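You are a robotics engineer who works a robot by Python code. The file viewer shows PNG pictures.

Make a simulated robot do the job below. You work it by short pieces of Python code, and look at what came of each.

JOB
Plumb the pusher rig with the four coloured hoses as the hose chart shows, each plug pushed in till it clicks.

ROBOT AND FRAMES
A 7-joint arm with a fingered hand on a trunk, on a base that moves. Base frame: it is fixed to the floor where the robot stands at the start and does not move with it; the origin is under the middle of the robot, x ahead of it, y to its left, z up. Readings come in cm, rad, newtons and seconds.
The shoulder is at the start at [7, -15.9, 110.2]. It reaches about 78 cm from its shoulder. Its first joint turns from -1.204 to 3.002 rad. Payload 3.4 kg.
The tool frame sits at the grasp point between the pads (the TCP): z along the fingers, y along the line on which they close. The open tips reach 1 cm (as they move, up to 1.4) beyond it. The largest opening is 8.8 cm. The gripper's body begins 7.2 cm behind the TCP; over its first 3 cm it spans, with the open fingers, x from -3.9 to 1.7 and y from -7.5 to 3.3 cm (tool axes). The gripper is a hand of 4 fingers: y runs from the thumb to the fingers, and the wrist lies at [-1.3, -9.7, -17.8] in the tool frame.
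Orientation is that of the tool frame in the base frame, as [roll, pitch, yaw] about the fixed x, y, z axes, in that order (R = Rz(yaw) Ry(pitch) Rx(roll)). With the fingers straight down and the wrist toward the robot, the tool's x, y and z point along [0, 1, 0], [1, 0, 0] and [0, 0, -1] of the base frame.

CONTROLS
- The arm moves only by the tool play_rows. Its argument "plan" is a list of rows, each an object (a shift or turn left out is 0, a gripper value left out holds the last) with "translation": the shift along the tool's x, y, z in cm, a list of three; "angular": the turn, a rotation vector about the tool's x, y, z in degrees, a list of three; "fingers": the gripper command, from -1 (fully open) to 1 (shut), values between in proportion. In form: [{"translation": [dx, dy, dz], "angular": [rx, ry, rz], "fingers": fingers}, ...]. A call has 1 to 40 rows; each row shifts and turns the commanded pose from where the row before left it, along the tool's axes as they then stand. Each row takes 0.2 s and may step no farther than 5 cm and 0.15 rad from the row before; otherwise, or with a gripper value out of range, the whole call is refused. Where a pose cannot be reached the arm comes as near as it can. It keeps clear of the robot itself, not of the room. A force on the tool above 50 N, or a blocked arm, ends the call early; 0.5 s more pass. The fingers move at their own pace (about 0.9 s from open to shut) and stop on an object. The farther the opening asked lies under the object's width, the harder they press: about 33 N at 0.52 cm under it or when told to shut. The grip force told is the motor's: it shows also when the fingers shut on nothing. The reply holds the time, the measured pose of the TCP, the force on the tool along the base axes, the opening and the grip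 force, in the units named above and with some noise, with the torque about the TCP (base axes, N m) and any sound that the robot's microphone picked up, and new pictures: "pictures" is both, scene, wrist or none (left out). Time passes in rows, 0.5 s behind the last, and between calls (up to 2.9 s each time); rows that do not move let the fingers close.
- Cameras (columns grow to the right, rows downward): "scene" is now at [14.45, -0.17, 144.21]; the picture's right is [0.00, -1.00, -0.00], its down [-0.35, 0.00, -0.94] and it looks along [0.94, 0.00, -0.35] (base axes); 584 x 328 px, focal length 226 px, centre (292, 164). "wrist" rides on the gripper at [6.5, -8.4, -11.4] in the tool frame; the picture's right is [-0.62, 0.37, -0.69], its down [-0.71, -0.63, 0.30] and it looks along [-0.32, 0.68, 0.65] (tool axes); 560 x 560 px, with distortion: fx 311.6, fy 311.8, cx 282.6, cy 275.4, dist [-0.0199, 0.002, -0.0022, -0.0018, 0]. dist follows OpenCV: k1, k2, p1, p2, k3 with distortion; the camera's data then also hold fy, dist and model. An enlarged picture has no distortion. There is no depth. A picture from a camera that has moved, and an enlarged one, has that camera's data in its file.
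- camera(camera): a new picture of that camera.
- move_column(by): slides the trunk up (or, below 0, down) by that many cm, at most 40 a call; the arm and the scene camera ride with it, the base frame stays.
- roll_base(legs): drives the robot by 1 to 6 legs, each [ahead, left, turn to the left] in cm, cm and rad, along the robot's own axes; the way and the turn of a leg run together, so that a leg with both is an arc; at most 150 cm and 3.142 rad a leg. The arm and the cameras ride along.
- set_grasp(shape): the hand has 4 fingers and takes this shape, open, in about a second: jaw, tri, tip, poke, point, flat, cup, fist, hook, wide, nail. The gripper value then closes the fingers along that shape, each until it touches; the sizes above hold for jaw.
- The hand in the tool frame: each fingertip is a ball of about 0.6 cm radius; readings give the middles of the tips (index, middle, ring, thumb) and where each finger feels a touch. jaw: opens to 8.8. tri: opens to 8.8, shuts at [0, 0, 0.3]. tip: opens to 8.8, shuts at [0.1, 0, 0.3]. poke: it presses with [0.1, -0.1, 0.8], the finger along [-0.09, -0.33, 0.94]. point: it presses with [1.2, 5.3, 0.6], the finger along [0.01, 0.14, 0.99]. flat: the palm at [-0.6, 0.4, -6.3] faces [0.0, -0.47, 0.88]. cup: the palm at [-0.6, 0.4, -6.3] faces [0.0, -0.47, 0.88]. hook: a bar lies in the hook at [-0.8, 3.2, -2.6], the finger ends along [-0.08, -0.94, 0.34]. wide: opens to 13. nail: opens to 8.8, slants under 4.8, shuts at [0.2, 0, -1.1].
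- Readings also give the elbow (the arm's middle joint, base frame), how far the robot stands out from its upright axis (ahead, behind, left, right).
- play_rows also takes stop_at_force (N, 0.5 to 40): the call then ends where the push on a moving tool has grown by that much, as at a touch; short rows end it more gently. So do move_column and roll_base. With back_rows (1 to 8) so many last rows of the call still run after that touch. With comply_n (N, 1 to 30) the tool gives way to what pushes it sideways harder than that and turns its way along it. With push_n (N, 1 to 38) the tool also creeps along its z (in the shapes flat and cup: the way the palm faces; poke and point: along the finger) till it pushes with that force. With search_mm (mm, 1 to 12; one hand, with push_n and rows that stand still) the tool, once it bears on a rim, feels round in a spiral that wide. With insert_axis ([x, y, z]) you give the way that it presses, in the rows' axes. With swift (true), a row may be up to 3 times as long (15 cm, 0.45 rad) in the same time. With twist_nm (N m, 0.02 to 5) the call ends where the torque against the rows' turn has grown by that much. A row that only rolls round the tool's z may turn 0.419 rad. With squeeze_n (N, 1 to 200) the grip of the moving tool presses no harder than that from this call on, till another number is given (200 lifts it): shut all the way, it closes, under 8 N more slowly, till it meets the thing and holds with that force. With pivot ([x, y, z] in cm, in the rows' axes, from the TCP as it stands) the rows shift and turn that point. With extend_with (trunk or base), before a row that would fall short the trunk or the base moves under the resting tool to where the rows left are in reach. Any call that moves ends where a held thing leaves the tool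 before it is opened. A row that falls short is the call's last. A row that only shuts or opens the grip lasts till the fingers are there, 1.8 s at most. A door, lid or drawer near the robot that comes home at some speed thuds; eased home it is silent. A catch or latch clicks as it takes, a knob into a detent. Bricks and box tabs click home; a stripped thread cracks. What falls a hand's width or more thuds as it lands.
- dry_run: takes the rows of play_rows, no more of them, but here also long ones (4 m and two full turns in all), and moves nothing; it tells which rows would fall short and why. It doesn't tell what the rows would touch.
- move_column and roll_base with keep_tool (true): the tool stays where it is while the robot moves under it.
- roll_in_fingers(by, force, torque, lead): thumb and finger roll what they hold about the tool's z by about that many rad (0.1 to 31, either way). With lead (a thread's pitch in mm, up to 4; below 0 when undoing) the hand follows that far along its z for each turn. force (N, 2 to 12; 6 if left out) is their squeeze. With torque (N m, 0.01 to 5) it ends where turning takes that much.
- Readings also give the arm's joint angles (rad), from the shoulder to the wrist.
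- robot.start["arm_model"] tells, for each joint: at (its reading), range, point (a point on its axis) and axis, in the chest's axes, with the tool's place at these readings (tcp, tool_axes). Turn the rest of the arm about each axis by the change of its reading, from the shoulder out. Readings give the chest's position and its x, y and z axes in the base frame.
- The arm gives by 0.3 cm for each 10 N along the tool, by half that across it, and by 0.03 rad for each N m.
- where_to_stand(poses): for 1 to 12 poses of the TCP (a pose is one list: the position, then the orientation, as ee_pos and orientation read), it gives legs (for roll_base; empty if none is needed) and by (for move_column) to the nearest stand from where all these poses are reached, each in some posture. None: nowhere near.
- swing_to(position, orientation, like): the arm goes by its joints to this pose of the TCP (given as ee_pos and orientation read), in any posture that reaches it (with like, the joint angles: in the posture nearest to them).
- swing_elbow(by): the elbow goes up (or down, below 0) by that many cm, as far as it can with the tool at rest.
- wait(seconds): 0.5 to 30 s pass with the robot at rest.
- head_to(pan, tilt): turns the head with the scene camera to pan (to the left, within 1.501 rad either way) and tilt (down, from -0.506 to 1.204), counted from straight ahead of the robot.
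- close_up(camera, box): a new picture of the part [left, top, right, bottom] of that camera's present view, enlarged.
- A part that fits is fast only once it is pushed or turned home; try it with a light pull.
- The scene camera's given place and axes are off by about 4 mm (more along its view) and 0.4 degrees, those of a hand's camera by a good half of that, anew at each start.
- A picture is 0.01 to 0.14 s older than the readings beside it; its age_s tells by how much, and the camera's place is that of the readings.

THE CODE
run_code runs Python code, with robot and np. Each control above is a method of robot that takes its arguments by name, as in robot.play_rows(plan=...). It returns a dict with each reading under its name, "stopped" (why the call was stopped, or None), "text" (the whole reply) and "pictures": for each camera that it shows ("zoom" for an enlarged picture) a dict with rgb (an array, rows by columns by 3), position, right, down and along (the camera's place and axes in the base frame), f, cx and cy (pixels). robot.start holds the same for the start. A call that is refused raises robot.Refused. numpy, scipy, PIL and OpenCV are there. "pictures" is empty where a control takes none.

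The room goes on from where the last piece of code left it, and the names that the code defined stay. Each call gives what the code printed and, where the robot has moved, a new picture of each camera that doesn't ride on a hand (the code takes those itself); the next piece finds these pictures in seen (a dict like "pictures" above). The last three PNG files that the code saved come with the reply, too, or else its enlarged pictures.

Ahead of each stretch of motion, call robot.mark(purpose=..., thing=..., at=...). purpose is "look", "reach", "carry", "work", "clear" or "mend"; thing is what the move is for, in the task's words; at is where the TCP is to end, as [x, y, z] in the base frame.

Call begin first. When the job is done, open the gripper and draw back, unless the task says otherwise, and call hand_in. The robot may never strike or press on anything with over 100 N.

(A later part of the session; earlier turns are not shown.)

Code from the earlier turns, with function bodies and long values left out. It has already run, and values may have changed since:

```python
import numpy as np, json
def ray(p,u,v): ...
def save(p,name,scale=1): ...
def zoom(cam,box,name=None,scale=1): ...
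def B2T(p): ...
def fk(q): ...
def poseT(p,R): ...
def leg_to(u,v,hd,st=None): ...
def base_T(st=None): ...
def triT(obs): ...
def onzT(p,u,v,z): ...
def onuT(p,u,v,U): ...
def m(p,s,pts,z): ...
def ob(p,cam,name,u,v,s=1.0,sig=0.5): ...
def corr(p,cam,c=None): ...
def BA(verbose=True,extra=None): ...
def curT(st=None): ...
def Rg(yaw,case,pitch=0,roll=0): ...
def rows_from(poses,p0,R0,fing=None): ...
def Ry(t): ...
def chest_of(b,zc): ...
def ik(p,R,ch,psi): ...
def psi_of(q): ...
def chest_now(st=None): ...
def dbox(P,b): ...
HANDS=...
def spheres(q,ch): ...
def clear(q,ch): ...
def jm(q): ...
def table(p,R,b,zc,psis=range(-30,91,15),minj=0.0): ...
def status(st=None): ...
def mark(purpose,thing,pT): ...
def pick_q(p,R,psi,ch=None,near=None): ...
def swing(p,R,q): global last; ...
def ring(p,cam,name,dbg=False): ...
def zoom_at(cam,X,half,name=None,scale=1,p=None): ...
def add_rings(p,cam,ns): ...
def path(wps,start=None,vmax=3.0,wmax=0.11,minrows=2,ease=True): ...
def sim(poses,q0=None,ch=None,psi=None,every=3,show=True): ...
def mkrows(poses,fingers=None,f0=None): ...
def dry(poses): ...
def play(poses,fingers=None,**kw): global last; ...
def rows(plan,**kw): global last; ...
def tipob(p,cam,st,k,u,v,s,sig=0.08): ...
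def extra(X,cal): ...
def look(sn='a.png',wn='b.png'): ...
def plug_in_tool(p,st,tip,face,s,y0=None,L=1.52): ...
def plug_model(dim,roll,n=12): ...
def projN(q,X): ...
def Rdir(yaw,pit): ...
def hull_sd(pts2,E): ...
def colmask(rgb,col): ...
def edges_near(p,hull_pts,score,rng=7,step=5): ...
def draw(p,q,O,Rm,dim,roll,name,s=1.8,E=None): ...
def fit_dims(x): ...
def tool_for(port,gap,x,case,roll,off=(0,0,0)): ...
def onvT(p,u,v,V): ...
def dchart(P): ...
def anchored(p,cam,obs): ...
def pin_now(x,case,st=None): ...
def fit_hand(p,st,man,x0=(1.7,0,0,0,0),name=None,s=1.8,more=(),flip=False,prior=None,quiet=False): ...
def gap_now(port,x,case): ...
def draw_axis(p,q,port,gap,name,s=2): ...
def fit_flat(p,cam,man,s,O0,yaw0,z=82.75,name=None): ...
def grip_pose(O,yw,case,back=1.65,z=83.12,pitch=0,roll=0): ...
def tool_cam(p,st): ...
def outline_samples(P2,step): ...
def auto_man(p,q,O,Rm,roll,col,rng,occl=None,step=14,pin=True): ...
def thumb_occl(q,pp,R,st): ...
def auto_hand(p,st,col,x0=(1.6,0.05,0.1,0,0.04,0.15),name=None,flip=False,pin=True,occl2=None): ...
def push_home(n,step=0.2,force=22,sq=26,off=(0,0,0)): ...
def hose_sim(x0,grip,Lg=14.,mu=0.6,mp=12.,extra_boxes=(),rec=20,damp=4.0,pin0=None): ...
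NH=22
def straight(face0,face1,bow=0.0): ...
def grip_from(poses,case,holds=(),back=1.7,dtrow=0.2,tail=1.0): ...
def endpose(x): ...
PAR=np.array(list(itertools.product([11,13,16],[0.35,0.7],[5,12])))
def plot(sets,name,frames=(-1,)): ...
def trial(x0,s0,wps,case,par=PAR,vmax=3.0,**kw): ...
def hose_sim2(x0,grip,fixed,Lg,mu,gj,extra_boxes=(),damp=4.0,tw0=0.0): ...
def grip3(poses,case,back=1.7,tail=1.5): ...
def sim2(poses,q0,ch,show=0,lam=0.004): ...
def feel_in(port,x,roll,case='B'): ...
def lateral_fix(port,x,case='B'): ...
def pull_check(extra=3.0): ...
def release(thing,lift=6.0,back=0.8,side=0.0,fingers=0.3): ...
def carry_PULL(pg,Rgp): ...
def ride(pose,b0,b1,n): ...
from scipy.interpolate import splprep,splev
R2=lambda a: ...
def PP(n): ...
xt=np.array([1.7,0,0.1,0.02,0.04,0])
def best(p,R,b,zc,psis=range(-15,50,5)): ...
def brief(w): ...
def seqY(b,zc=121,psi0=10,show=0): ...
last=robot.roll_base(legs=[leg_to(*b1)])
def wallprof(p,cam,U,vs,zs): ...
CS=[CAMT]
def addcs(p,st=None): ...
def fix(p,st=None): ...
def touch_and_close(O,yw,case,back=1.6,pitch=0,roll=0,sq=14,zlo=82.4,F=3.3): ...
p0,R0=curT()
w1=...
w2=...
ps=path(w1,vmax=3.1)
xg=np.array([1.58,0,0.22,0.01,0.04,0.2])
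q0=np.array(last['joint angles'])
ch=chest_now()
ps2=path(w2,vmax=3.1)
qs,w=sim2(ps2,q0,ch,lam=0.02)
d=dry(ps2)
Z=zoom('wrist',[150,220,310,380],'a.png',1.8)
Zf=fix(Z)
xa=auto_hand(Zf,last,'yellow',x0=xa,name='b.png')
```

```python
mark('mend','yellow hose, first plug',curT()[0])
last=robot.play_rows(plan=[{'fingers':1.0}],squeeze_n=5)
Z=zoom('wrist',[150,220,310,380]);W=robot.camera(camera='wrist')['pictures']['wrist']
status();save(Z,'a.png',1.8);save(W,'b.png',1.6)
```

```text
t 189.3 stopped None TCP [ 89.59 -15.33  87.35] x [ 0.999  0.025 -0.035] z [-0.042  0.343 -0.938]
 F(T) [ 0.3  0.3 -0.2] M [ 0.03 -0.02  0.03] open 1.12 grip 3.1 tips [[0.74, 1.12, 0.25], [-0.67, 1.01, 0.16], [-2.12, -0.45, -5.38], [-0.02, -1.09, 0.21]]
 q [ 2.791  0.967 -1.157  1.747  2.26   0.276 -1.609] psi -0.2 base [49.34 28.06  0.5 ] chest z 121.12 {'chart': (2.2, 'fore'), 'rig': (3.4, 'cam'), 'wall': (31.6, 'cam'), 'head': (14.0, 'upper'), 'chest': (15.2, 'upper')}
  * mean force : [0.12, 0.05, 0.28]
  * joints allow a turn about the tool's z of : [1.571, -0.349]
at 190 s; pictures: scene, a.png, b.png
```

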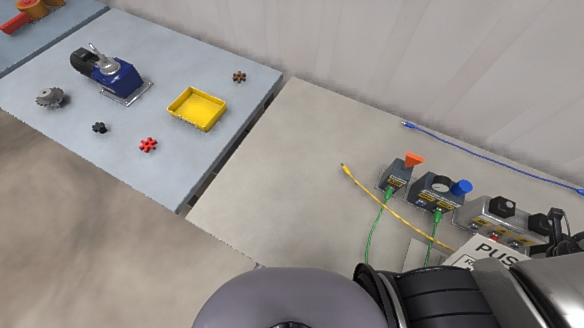

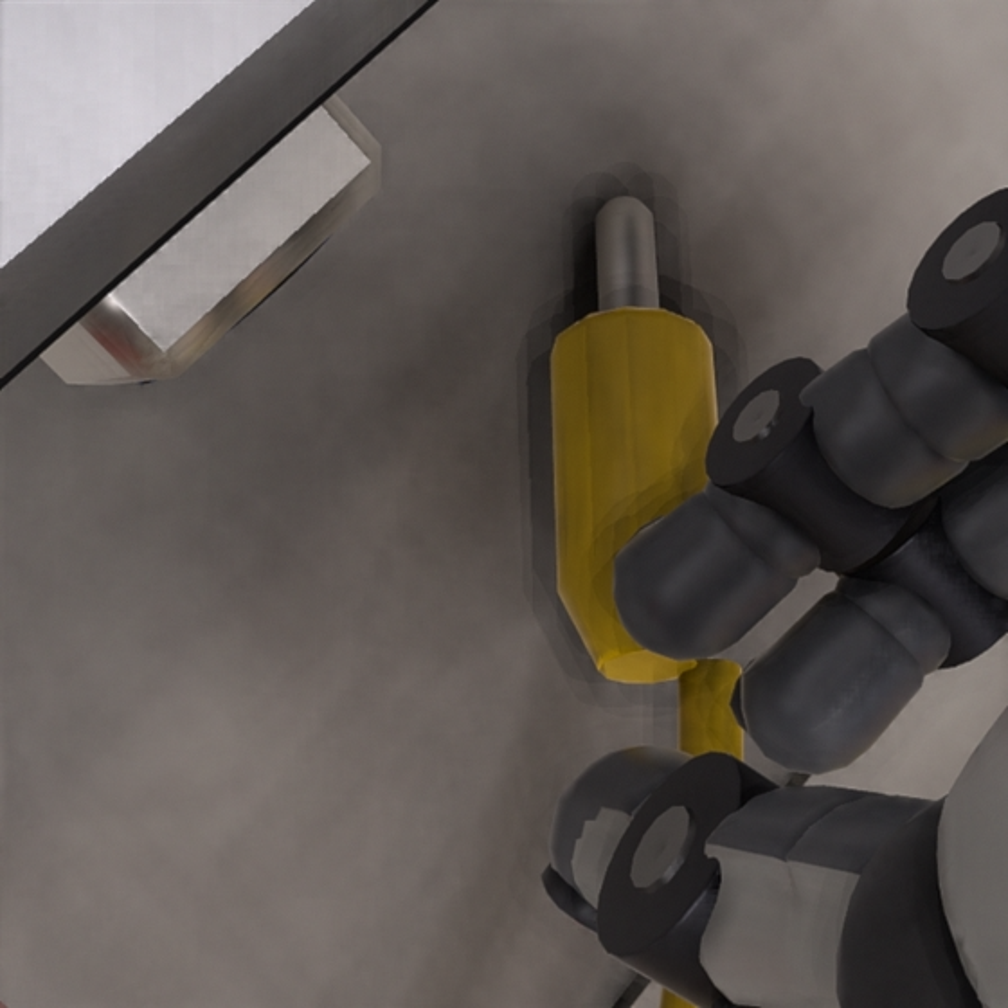

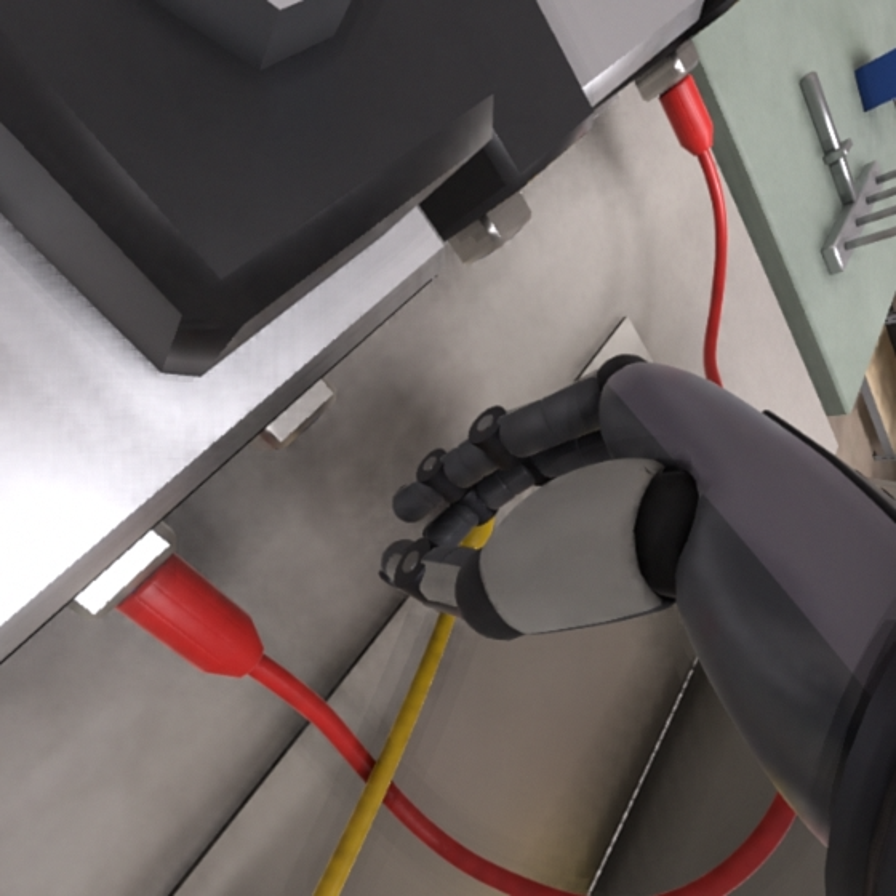

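```python
Z=zoom('wrist',[180,200,420,440],'a.png',1.8);S,W=look('b.png','c.png')
```

```text
at 193 s; pictures: a.png, b.png, c.png
```

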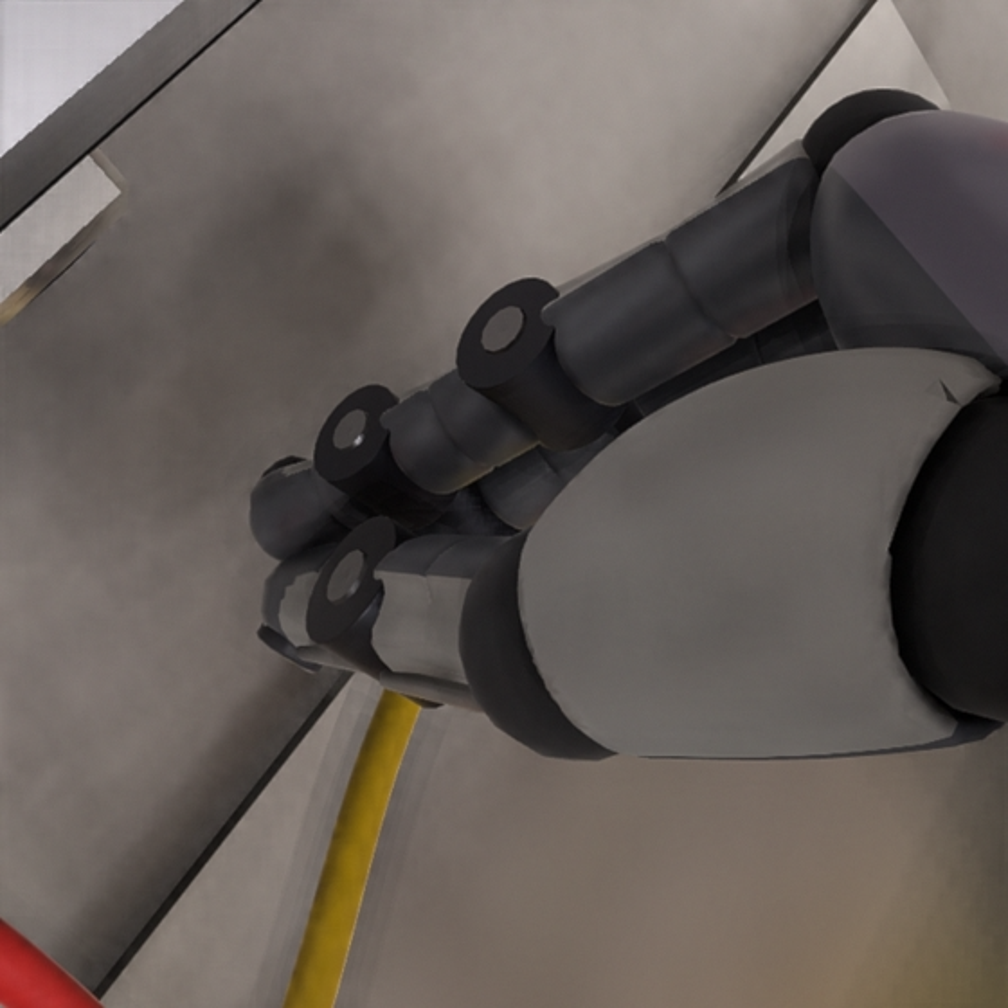

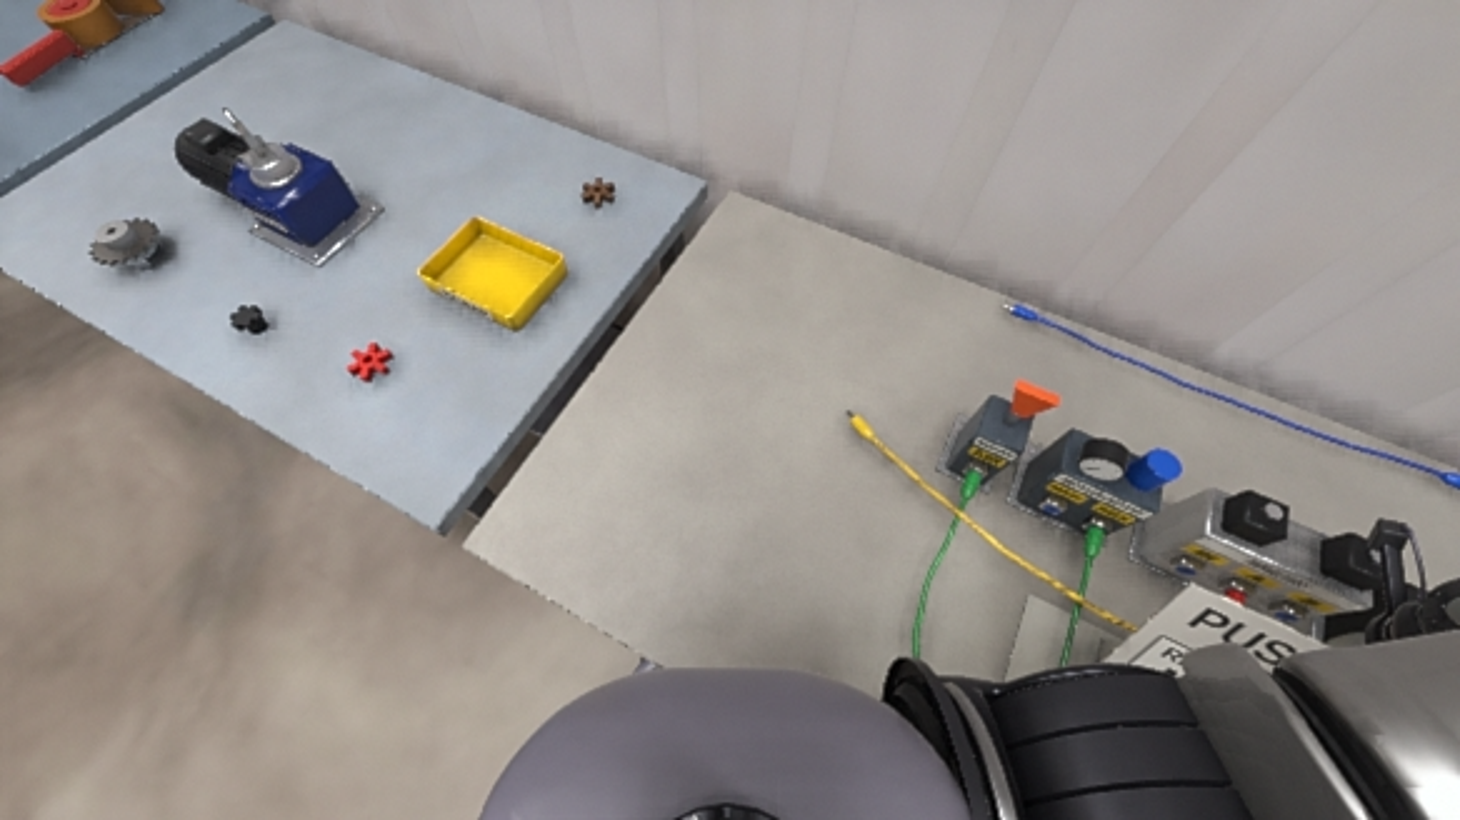

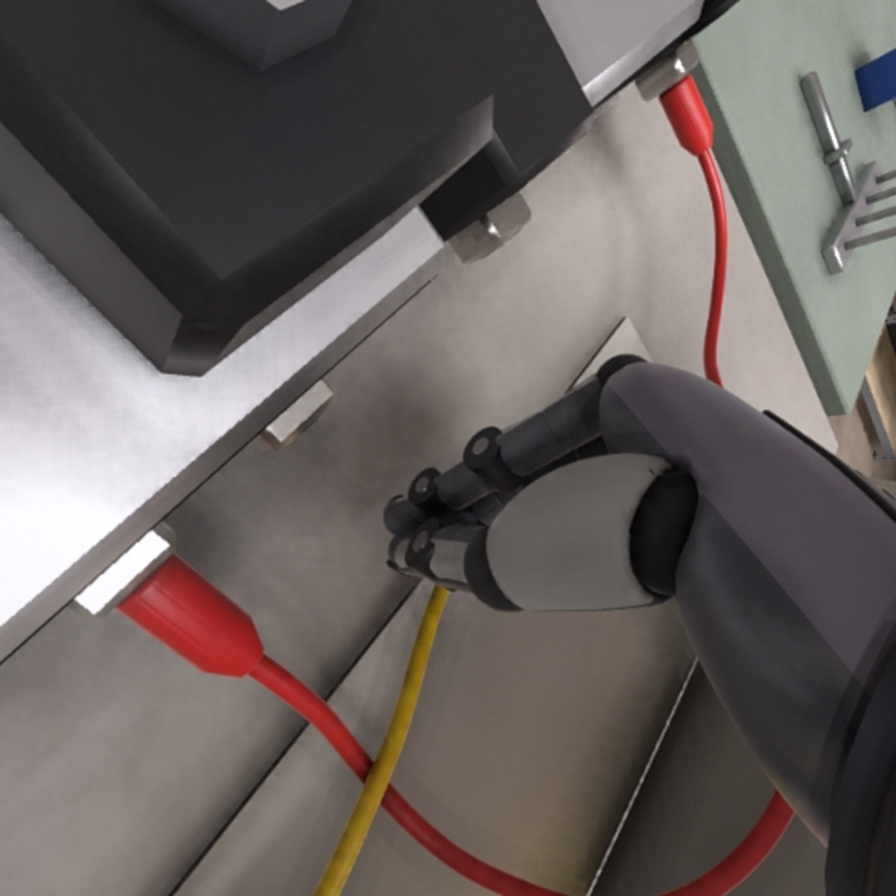

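```python
q=corr(fix(Z),'w')
im=Z['rgb'].astype(float);yel=(im[...,0]+im[...,1])/2-im[...,2]
for y in (395,410,430,450,480,510,540,556):
    row=yel[y];xs=np.where(row>45)[0];xs=xs[(xs>140)&(xs<260)]
    if len(xs)<3: continue
    c=xs.mean()+0.5;w=len(xs)*np.cos(np.radians(17));o,d=ray(q,c,y+0.5);depth=0.56*q['f']/w
    print(y,round(c,1),round(w,1),B2T(o+d*depth/(d@q['along'])).round(1),[onzT(q,c,y+0.5,z).round(1)[:2].tolist() for z in (82.8,83.5,84.5)])
qw=corr(fix(W),'w')
for uv in [(325,890),(350,835),(378,782),(400,725),(420,660),(438,595)]: print(uv,[onzT(qw,uv[0]/1.6,uv[1]/1.6,z).round(1)[:2].tolist() for z in (83,84,85,86)])
print('plate edge',[onzT(qw,u/1.6,v/1.6,82.2).round(1).tolist() for u,v in [(180,890),(410,592),(575,380),(623,318)]])
qs_=corr(S,'s');print([onzT(qs_,u/2.5,v/2.5,z).round(1).tolist() for u,v,z in [(852,419,82.8),(868,436,82.8),(900,463,83.5),(930,487,85.5),(960,513,87.3),(1020,560,87),(1082,604,86.8),(1135,630,86)]])
print(HANDS)
```

```text
395 221.5 22.0 [ 86.1 -15.2  84.3] [[85.1, -15.6], [85.6, -15.4], [86.2, -15.2]]
410 216.0 21.0 [ 85.4 -15.1  83.5] [[85.0, -15.2], [85.4, -15.1], [86.1, -14.8]]
430 209.0 23.0 [ 86.1 -14.3  84.8] [[84.8, -14.7], [85.2, -14.6], [85.9, -14.4]]
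450 202.0 23.0 [ 85.8 -13.9  84.7] [[84.6, -14.2], [85.0, -14.1], [85.7, -13.9]]
480 193.5 23.9 [ 85.8 -13.2  85.1] [[84.2, -13.5], [84.7, -13.4], [85.4, -13.3]]
510 185.0 24.9 [ 85.9 -12.6  85.6] [[83.9, -12.8], [84.4, -12.7], [85.1, -12.6]]
540 177.0 24.9 [ 85.5 -12.   85.5] [[83.5, -12.1], [84.0, -12.1], [84.8, -12.0]]
556 172.0 26.8 [ 86.  -11.7  86.4] [[83.3, -11.7], [83.9, -11.7], [84.6, -11.7]]
(325, 890) [[81.7, -5.6], [82.5, -5.9], [83.4, -6.3], [84.2, -6.6]]
(350, 835) [[82.1, -7.3], [83.0, -7.5], [83.8, -7.8], [84.6, -8.0]]
(378, 782) [[82.5, -9.1], [83.3, -9.2], [84.1, -9.4], [84.9, -9.5]]
(400, 725) [[83.1, -11.0], [83.9, -11.0], [84.7, -11.1], [85.4, -11.1]]
(420, 660) [[84.2, -13.2], [84.9, -13.1], [85.6, -13.0], [86.3, -12.9]]
(438, 595) [[85.3, -15.4], [85.9, -15.2], [86.6, -15.0], [87.2, -14.7]]
plate edge [[85.7, -3.4, 82.2], [85.9, -14.9, 82.2], [86.0, -28.4, 82.2], [86.0, -33.9, 82.2]]
[[96.3, 33.8, 82.8], [95.0, 31.0, 82.8], [93.1, 26.1, 83.5], [90.9, 22.1, 85.5], [88.7, 18.4, 87.3], [86.8, 11.0, 87.0], [85.5, 3.9, 86.8], [85.8, -2.0, 86.0]]
[([6.8, -9.0, -12.0], 1.7), ([-1.1, -2.5, -8.5], 3.0), ([-1.1, 0.5, -8.3], 2.7), ([-1.2, -5, -11.5], 3.3), ([0.3, -4.2, -6.5], 1.8), ([-1.3, -7.3, -14.6], 3.6), ([-1.3, -9.7, -17.8], 4.0), ([-2.3, 0.5, -4.5], 1.0), ([0, -2.6, -2.5], 1.0), ([0, 3.2, -3.5], 1.3)]
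at 193 s; pictures: none, as the robot has not moved
```

```python
ZL=zoom_at('scene',[95.8,33,82.8],7,'c.png',2)
ctrl=np.array([(95.0,31.0,82.8),(93.1,26.1,83.0),(90.9,22.1,83),(88.7,18.4,83),(86.8,11,83),(86.2,3.9,83),(86.3,-2,83),(85.6,-9.5,83),(85.6,-15.3,83),(86.2,-17,82.8)])
tck,_=splprep(ctrl.T,s=0.3);Pp=np.array(splev(np.linspace(0,1,400),tck)).T;sL=np.r_[0,np.cumsum(np.linalg.norm(np.diff(Pp,axis=0),axis=1))];print('len',sL[-1])
mid=np.array([np.interp(np.linspace(0,sL[-1],NH+1),sL,Pp[:,k]) for k in range(3)]).T
xy1=np.vstack([[96.45,34.05,82.8],mid,[87.4,-20.2,82.8]])
pg1,R1=grip_pose((96.4,33.9),64,'B',back=1.5);ch=chest_now()
q1=[q for q in ik(pg1,R1,ch,np.radians(0)) if q[5]>0][0]
tl=[((89.8,20,97),Rg(12,'B',-2,7)),((90.3,6,93),Rg(3,'B',-5,13)),((90.5,-8,91.6),Rg(0,'B',-5,18)),((90.3,-14.3,90.2),Rg(0,'B',-4,20)),tool_for('B',2.9,xt,'B',20,(0,0,0.3))]
up=[(pg1+[0.5,1,5],R1)]
V={'J':up+[((103,50,103),Rg(66,'B',22,-3)),((112,62,122),Rg(70,'B',42,-10)),((104,64,130),Rg(72,'B',52,-10)),((89,58,130),Rg(62,'B',48,-8)),((87.5,40,111),Rg(38,'B',18,0))]+tl,
'K':up+[((103,50,105),Rg(66,'B',25,-3)),((113,58,128),Rg(66,'B',50,-10)),((108,56,138),Rg(62,'B',62,-10)),((92,50,134),Rg(52,'B',52,-5)),((88,37,112),Rg(34,'B',20,0))]+tl,
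'L':up+[((104,48,104),Rg(62,'B',24,-3)),((116,54,124),Rg(58,'B',45,-5)),((114,42,128),Rg(45,'B',45,0)),((100,30,115),Rg(25,'B',25,0))]+tl}
oo={}
for k,wv in V.items():
    ps=path(wv,start=(pg1,R1),vmax=3.6,wmax=0.12);qs,w=sim2(ps,q1,ch,lam=0.02);print(k,len(ps),brief(w))
    oo[k]=hose_sim(xy1,grip_from([(pg1,R1)]+ps,'B',tail=1.5),*PAR[[0,1,2,3,5,7]].T);print(endpose(oo[k][-1]).tolist())
    print('  track',[endpose(oo[k][i])[1].tolist() for i in range(10,len(oo[k]),5)])
plot([oo['J'][-1],oo['K'][-1]],'a.png');plot([oo['L'][-1],oo['J'][30]],'b.png')
```

```text
len 49.80827923828895
J 49 {'chart': (2.1, 'fore', 48), 'rig': (3.3, 'cam', 48), 'head': (2.9, 'upper', 21), 'jm': (0.03, 1, 46), '-step': (-0.23, '', 39)}
[[89.0, 34.0, 83.0, 87.0, 4.0], [95.0, 33.0, 83.0, 76.0, 2.0], [94.0, 34.0, 83.0, 75.0, 3.0], [96.0, 34.0, 83.0, 73.0, 2.0], [91.0, 34.0, 83.0, 83.0, 2.0], [96.0, 34.0, 83.0, 73.0, 2.0]]
  track [[91.0, 9.0, 83.0, -106.0, 3.0], [98.0, 30.0, 83.0, -117.0, -0.0], [101.0, 38.0, 83.0, -89.0, -22.0], [100.0, 38.0, 83.0, -42.0, -9.0], [100.0, 38.0, 83.0, -15.0, 3.0], [100.0, 38.0, 83.0, -16.0, 2.0], [100.0, 39.0, 83.0, 5.0, 2.0], [98.0, 39.0, 83.0, 48.0, 2.0], [95.0, 33.0, 83.0, 76.0, 2.0], [95.0, 33.0, 83.0, 76.0, 2.0]]
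K 50 {'chart': (2.1, 'fore', 49), 'rig': (3.3, 'cam', 49), 'head': (4.6, 'fore', 24), 'jm': (0.01, 1, 46), '-step': (-0.25, '', 40)}
[[92.0, 34.0, 83.0, 81.0, 4.0], [95.0, 33.0, 83.0, 75.0, 2.0], [95.0, 34.0, 83.0, 74.0, 3.0], [97.0, 34.0, 83.0, 71.0, 2.0], [94.0, 33.0, 83.0, 77.0, 2.0], [97.0, 33.0, 83.0, 71.0, 2.0]]
  track [[91.0, 8.0, 83.0, -106.0, 3.0], [98.0, 29.0, 83.0, -118.0, -5.0], [105.0, 43.0, 84.0, -104.0, -63.0], [104.0, 42.0, 84.0, -10.0, -32.0], [103.0, 42.0, 83.0, 12.0, 5.0], [103.0, 42.0, 83.0, 12.0, 2.0], [103.0, 42.0, 83.0, 9.0, 2.0], [100.0, 41.0, 83.0, 54.0, 2.0], [95.0, 33.0, 83.0, 75.0, 2.0], [95.0, 33.0, 83.0, 75.0, 2.0]]
L 43 {'chart': (2.1, 'fore', 42), 'rig': (3.3, 'cam', 42), 'head': (8.7, 'upper', 21), 'jm': (0.02, 1, 40), '-step': (-0.21, '', 39)}
[[104.0, 32.0, 83.0, 49.0, 4.0], [106.0, 31.0, 83.0, 36.0, 2.0], [106.0, 31.0, 83.0, 39.0, 3.0], [102.0, 31.0, 83.0, 55.0, 2.0], [99.0, 32.0, 83.0, 69.0, 2.0], [101.0, 27.0, 83.0, 4.0, 3.0]]
  track [[91.0, 8.0, 83.0, -108.0, 4.0], [98.0, 28.0, 83.0, -127.0, -4.0], [99.0, 29.0, 83.0, -141.0, 0.0], [100.0, 27.0, 83.0, -120.0, 6.0], [107.0, 28.0, 83.0, -5.0, 2.0], [107.0, 28.0, 83.0, -9.0, 2.0], [107.0, 29.0, 83.0, 19.0, 2.0], [106.0, 31.0, 83.0, 36.0, 2.0], [106.0, 31.0, 83.0, 36.0, 2.0]]
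at 196 s; pictures: c.png, a.png, b.png
```

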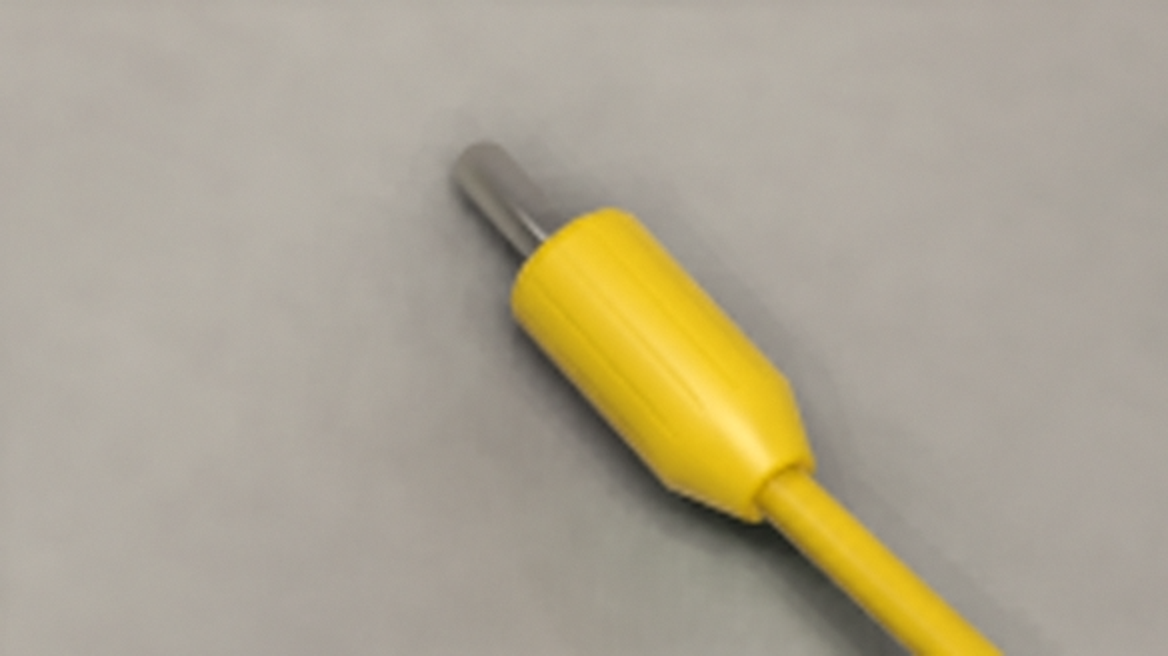

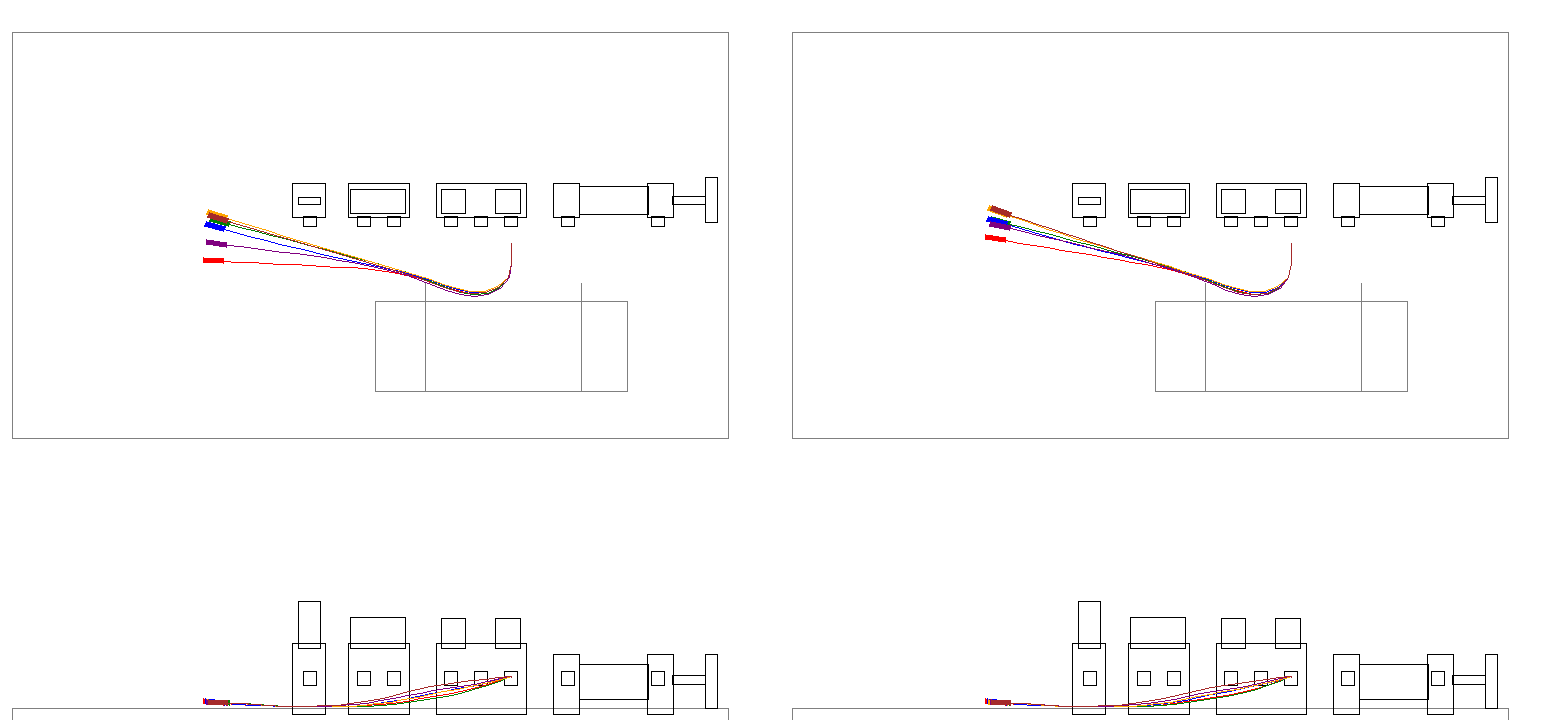

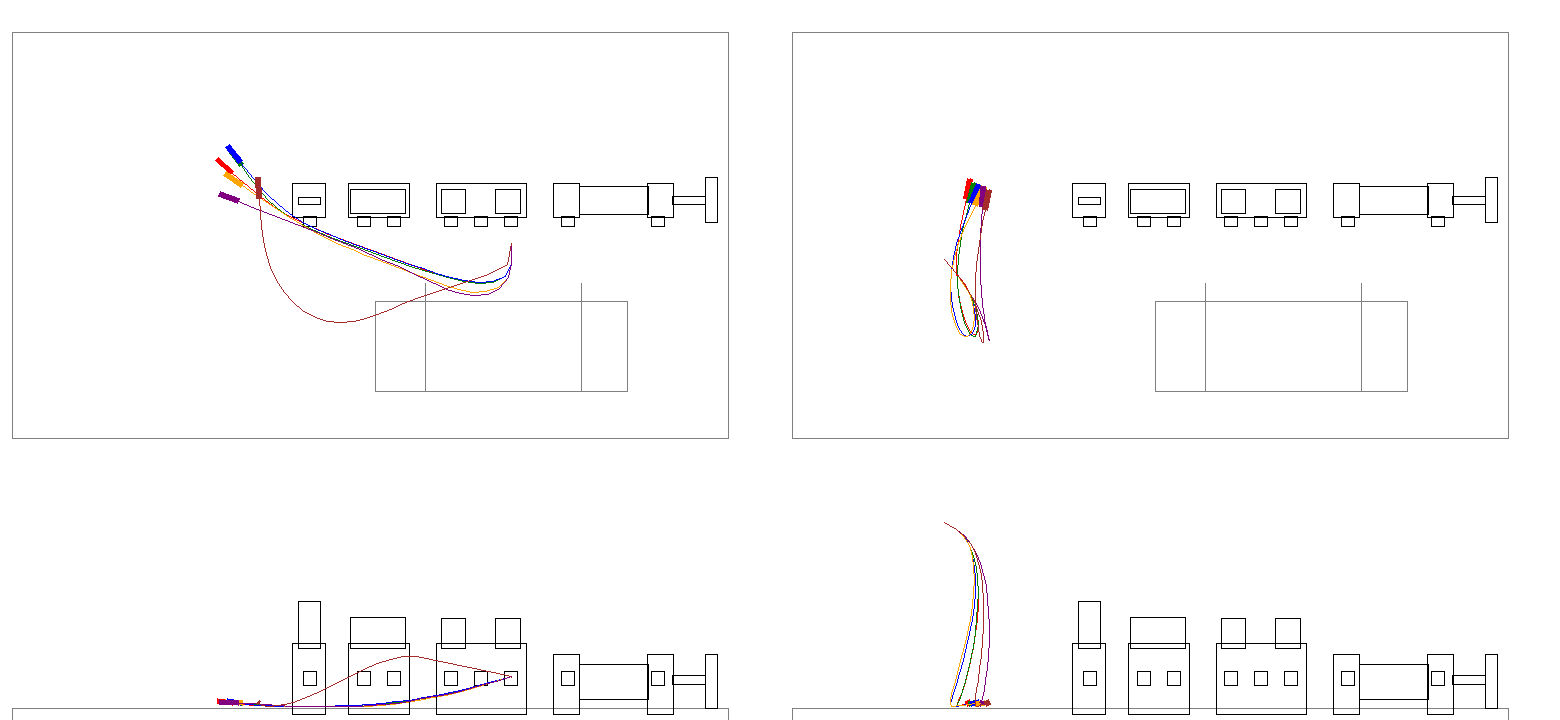

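```python
OL,ywL=fit_flat(ZL,'s',([(512,295),(516,316),(580,392),(668,486),(720,510),(603,208),(628,214),(700,288),(786,378),(802,420),(530,255),(565,222)],[(451,175),(462,150),(485,141),(502,149),(530,190),(462,192),(500,232)]),2,(96.3,33.9),64)
pg1,R1=grip_pose(OL,ywL,'B',back=1.55);q0=np.array(last['joint angles']);ch=chest_now()
wps=[((90.3,-11,91.5),Rg(2,'B',-5,18)),((90.6,0,94),Rg(8,'B',-7,13)),((90.3,14,95),Rg(22,'B',-7,6)),((92.3,27,91.5),Rg(48,'B',-3,2)),(pg1+[0,0,1.9],R1)]
ps=path(wps,vmax=3.4);qs,w=sim2(ps,q0,ch,lam=0.02);print(len(ps),'min q6',round(min(q[5] for q in qs),2),brief(w),qs[-1].round(2));d=dry(ps+[(pg1,R1)])
if 'every row' in d['text'] and w['rig'][0]>1.5 and w['chart'][0]>1.8:
    mark('mend','yellow hose, free plug',pg1)
    play(ps,fingers=0.27)
    Z=zoom('wrist',[150,240,350,440],'a.png',1.8);addcs(Z);S,W=look('b.png','c.png')
```

```text
cost 57.3 face [96.47 33.52] yaw 65.1
18 min q6 0.16 {'chart': (3.2, 'fore', 0), 'rig': (2.4, 'hand9', 12), 'head': (6.7, 'upper', 11), 'jm': (0.0, 2, 11), '-step': (-0.42, '', 12)} [ 2.08 -0.21  0.05  2.05  1.12  0.58  0.01]
dry: every row is in reach
t 200.8 stopped None TCP [90.72 19.54 94.19] x [ 0.836  0.54  -0.094] z [-0.122  0.017 -0.992]
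 F(T) [ 0.1  0.5 -0.2] M [-0.03 -0.02 -0.03] open 3.07 grip 0.1 tips [[0.75, 2.19, 0.33], [-0.71, 2.19, 0.3], [-2.12, -0.63, -4.61], [0.02, -2.16, 0.35]]
 q [ 2.428 -0.309 -0.223  2.374  2.192  0.234 -0.716] psi -23.0 base [49.34 28.06  0.5 ] chest z 121.11 {'chart': (12.8, 'hand2'), 'rig': (3.3, 'hand9'), 'wall': (35.2, 'cam'), 'head': (7.2, 'upper'), 'chest': (5.8, 'upper')}
  * out of reach, approached as far as the arm can : row 12 (row 12: the arm would meet the robot's body; short by 1.0 cm and 0.035 rad)
  * joints allow a turn about the tool's z of : [3.491, 0.0]
at 201 s; pictures: scene, a.png, b.png, c.png
```

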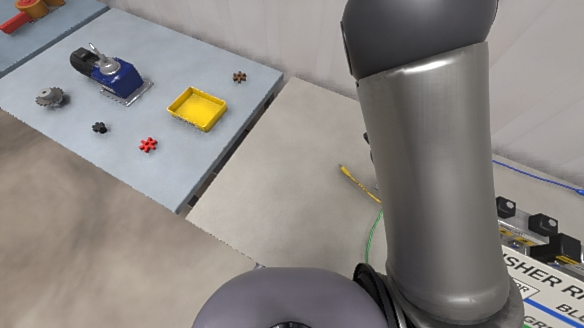

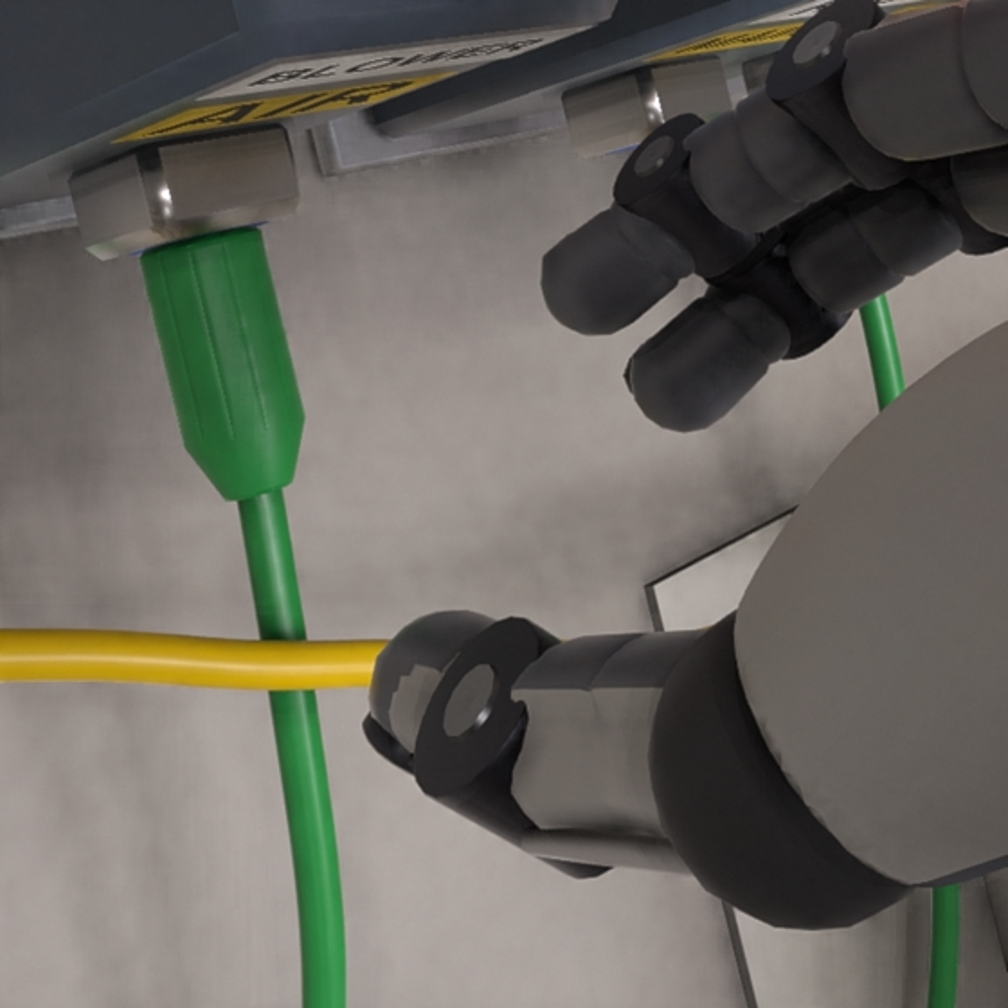

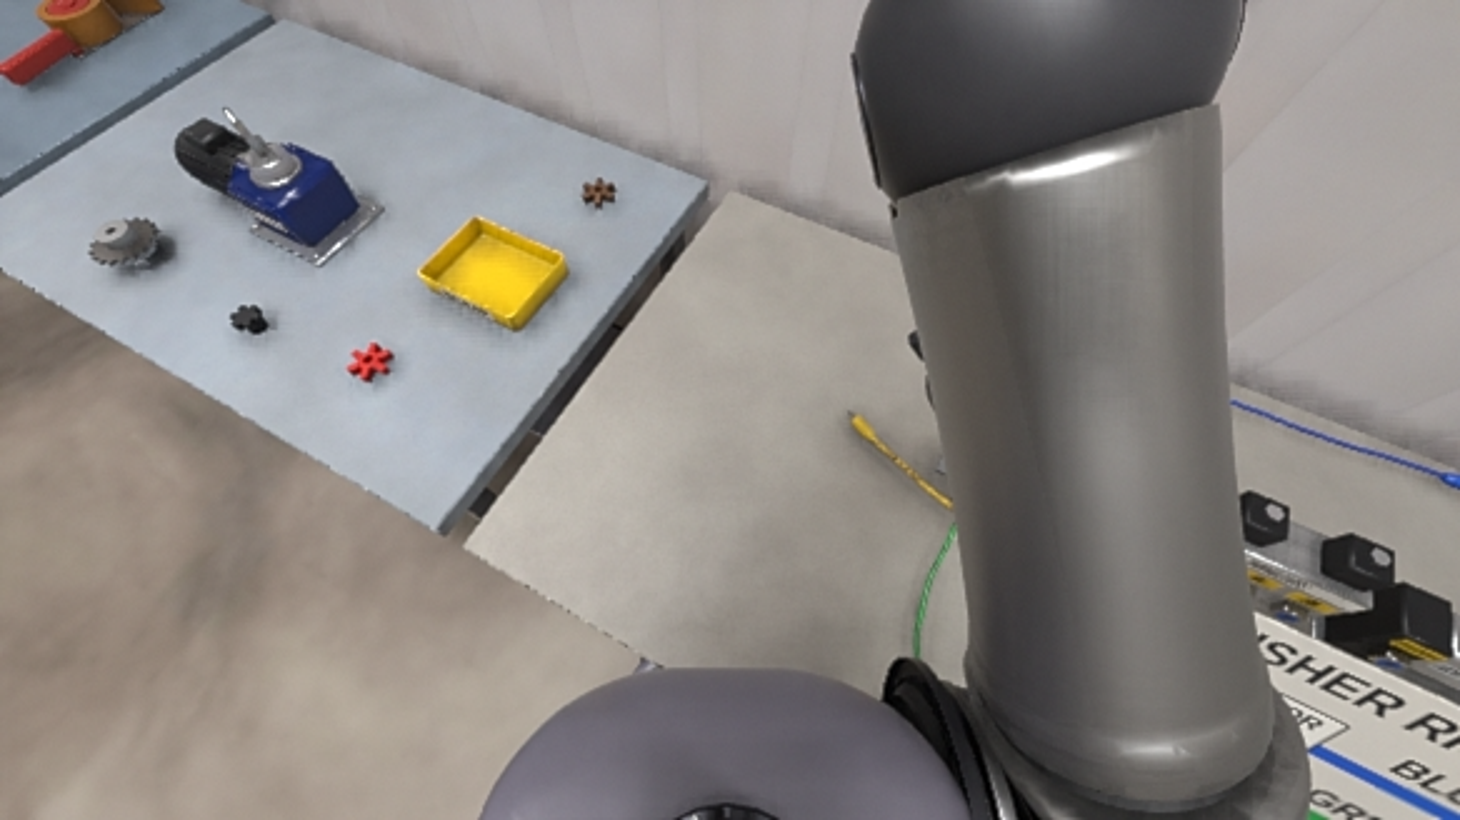

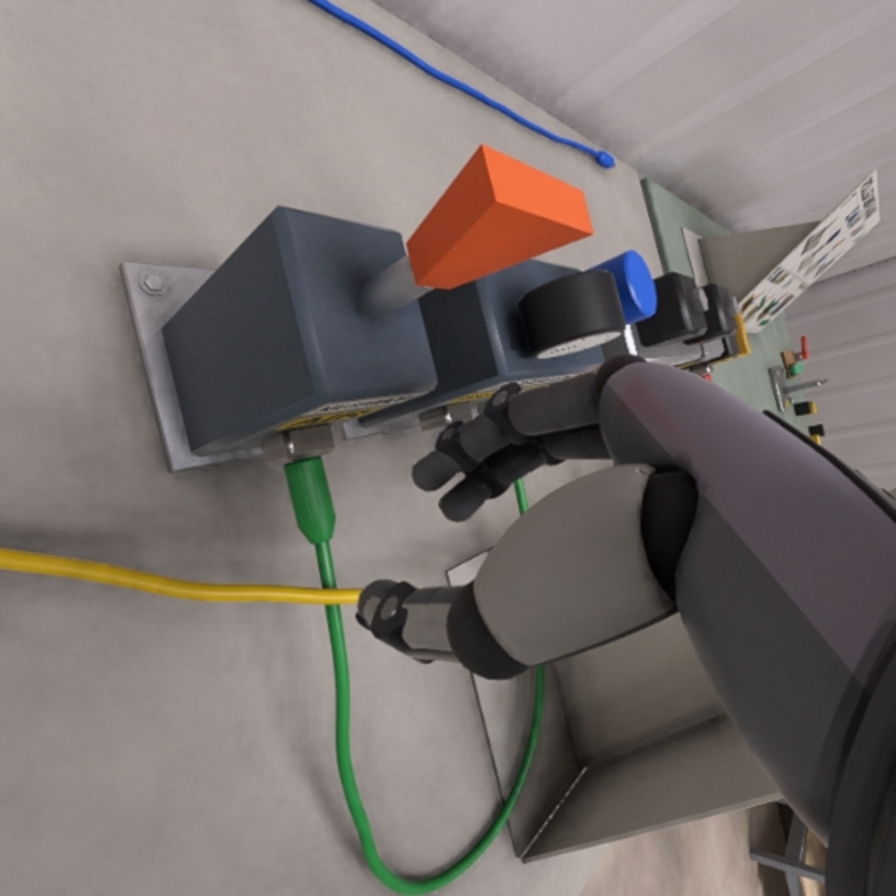

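```python
q0=np.array(last['joint angles']);ch=chest_now()
for yaw1,pit,rol,pm in [(33,3,0,(92,27,92)),(33,8,0,(92,27,92)),(30,10,-5,(92,28,91)),(36,12,3,(92,28,91)),(25,5,-6,(92,28,90))]:
    wps=[(pm,Rg(yaw1,'B',pit,rol)),(pg1+[-0.3,-0.3,4],Rg(54,'B',pit/2,rol/2)),(pg1+[0,0,1.9],R1)]
    ps=path(wps,vmax=3.0);qs,w=sim2(ps,q0,ch,lam=0.02);print((yaw1,pit,rol),len(ps),brief(w),'q2',[round(float(q[1]),2) for q in qs],'psi',round(np.degrees(psi_of(qs[-1]))))
for ps_ in (5,15,25):
    qt=[q for q in ik(pg1+[0,0,5],R1,ch,np.radians(ps_)) if q[5]>0][0];c,Rc=ch
    tr=[(q0+(qt-q0)*s) for s in np.linspace(0,1,9)];print(ps_,qt.round(2),[ (c+Rc@fk(q)[0]).round(1).tolist() for q in tr[1::2]],min(clear(q,ch)['rig'] for q in tr))
```

```text
(33, 3, 0) 10 {'chart': (14.0, 'hand2', 0), 'rig': (2.6, 'hand9', 2), 'head': (6.8, 'upper', 1), 'jm': (0.0, 2, 3), '-step': (-0.2, '', 2)} q2 [-0.35, -0.39, -0.39, -0.4, -0.39, -0.34, -0.29, -0.23, -0.18, -0.15] psi -1
(33, 8, 0) 10 {'chart': (13.9, 'hand2', 0), 'rig': (2.6, 'hand9', 2), 'head': (6.7, 'upper', 0), 'jm': (0.01, 2, 2), '-step': (-0.36, '', 1)} q2 [-0.38, -0.38, -0.39, -0.37, -0.32, -0.27, -0.22, -0.19, -0.17, -0.14] psi 0
(30, 10, -5) 11 {'chart': (14.0, 'hand2', 0), 'rig': (2.5, 'hand9', 1), 'head': (6.9, 'upper', 0), 'jm': (0.01, 2, 2), '-step': (-0.38, '', 1)} q2 [-0.38, -0.36, -0.39, -0.39, -0.34, -0.28, -0.22, -0.18, -0.14, -0.11, -0.09] psi 4
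(36, 12, 3) 10 {'chart': (13.9, 'hand2', 0), 'rig': (2.1, 'hand9', 2), 'head': (6.8, 'upper', 0), 'jm': (0.03, 2, 0), '-step': (-0.48, '', 1)} q2 [-0.37, -0.37, -0.28, -0.23, -0.22, -0.19, -0.17, -0.15, -0.13, -0.11] psi 2
(25, 5, -6) 12 {'chart': (14.2, 'hand2', 0), 'rig': (2.0, 'hand9', 1), 'head': (7.2, 'upper', 0), 'jm': (0.0, 2, 2), '-step': (-0.21, '', 1)} q2 [-0.36, -0.38, -0.4, -0.37, -0.36, -0.33, -0.31, -0.27, -0.21, -0.17, -0.13, -0.1] psi 3
5 [ 2.18 -0.06  0.13  2.12  1.17  0.69 -0.15] [[90.7, 20.3, 93.2], [91.4, 22.4, 91.4], [92.9, 25.4, 89.8], [94.8, 29.6, 88.5]] (0.0, 'hand9')
15 [ 2.15  0.09  0.22  2.12  1.14  0.82 -0.24] [[90.3, 20.3, 93.0], [90.5, 22.2, 90.9], [92.0, 25.3, 89.2], [94.3, 29.6, 88.2]] (-0.4, 'hand9')
25 [ 2.11  0.24  0.3   2.12  1.1   0.96 -0.32] [[89.8, 20.2, 92.7], [89.5, 22.2, 90.3], [90.9, 25.4, 88.6], [93.8, 29.8, 87.9]] (-0.1, 'hand9')
at 201 s; pictures: none, as the robot has not moved
```

```python
pc,Rc_=curT()
for ps_ in (-23,-10,0,10):
    q=[q for q in ik(pc,Rc_,ch,np.radians(ps_)) if q[5]>0][0];print(ps_,q.round(2),(ch[0]+ch[1]@fk(q)[2][3]).round(1),clear(q,ch)['head'])
print(last['elbow'])
last=robot.swing_elbow(by=3.0);status();print(last['elbow'])
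q0=np.array(last['joint angles']);ch=chest_now()
wps=[((91.8,27,92),Rg(42,'B',2,0)),(pg1+[-0.3,-0.3,4],Rg(60,'B',1,0)),(pg1+[0,0,1.9],R1)]
ps=path(wps,vmax=3.0);qs,w=sim2(ps,q0,ch,lam=0.02);print(len(ps),brief(w),'q2',[round(float(q[1]),2) for q in qs])
if w['jm'][0]>0.12 and w['rig'][0]>1.8:
    play(ps,fingers=0.27)
    Z=zoom('wrist',[150,240,350,440],'a.png',1.8);addcs(Z);S,W=look('b.png',None)
```

```text
-23 [ 2.43 -0.31 -0.22  2.38  2.17  0.23 -0.7 ] [ 76.8  33.4 139.6] (7.2, 'upper')
-10 [ 2.47 -0.1  -0.14  2.38  1.82  0.42 -0.43] [ 79.3  28.5 141.2] (8.3, 'upper')
0 [ 2.49  0.06 -0.08  2.38  1.7   0.58 -0.37] [ 81.1  24.4 141.5] (9.7, 'upper')
10 [ 2.5   0.23 -0.03  2.38  1.61  0.74 -0.35] [ 82.7  20.3 141.2] (11.2, 'upper')
[73.28, 40.69, 139.37]
t 201.9 stopped None TCP [90.77 19.44 94.25] x [ 0.836  0.54  -0.096] z [-0.124  0.016 -0.992]
 F(T) [ 0.1 -0.8  0.5] M [-0.   -0.03 -0.01] open 3.07 grip 0.0 tips [[0.75, 2.19, 0.33], [-0.71, 2.19, 0.3], [-2.12, -0.63, -4.61], [0.02, -2.16, 0.35]]
 q [ 2.468 -0.098 -0.138  2.372  1.841  0.424 -0.447] psi -9.9 base [49.34 28.06  0.5 ] chest z 121.09 {'chart': (12.9, 'hand2'), 'rig': (3.3, 'hand9'), 'wall': (35.2, 'cam'), 'head': (8.3, 'upper'), 'chest': (7.7, 'upper')}
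[76.13, 36.02, 141.04]
8 {'chart': (14.0, 'hand2', 0), 'rig': (2.8, 'hand9', 1), 'head': (8.0, 'upper', 0), 'jm': (0.14, 4, 0), '-step': (-0.15, '', 1)} q2 [-0.14, -0.17, -0.21, -0.19, -0.15, -0.13, -0.11, -0.09]
t 204.0 stopped None TCP [95.78 32.18 84.89] x [0.419 0.908 0.004] z [-0.002  0.005 -1.   ]
 F(T) [-0.  -0.3  0.4] M [-0.01  0.01 -0.01] open 3.07 grip 0.1 tips [[0.75, 2.19, 0.33], [-0.71, 2.19, 0.3], [-2.12, -0.63, -4.61], [0.02, -2.16, 0.35]]
 q [ 2.073 -0.159  0.075  2.047  1.119  0.625 -0.017] psi -0.8 base [49.34 28.06  0.5 ] chest z 121.08 {'chart': (18.9, 'upper'), 'rig': (7.2, 'hand2'), 'wall': (30.1, 'hand9'), 'head': (12.4, 'upper'), 'chest': (6.7, 'upper')}
  * joints allow a turn about the tool's z of : [5.061, -1.745]
at 204 s; pictures: scene, a.png, b.png
```

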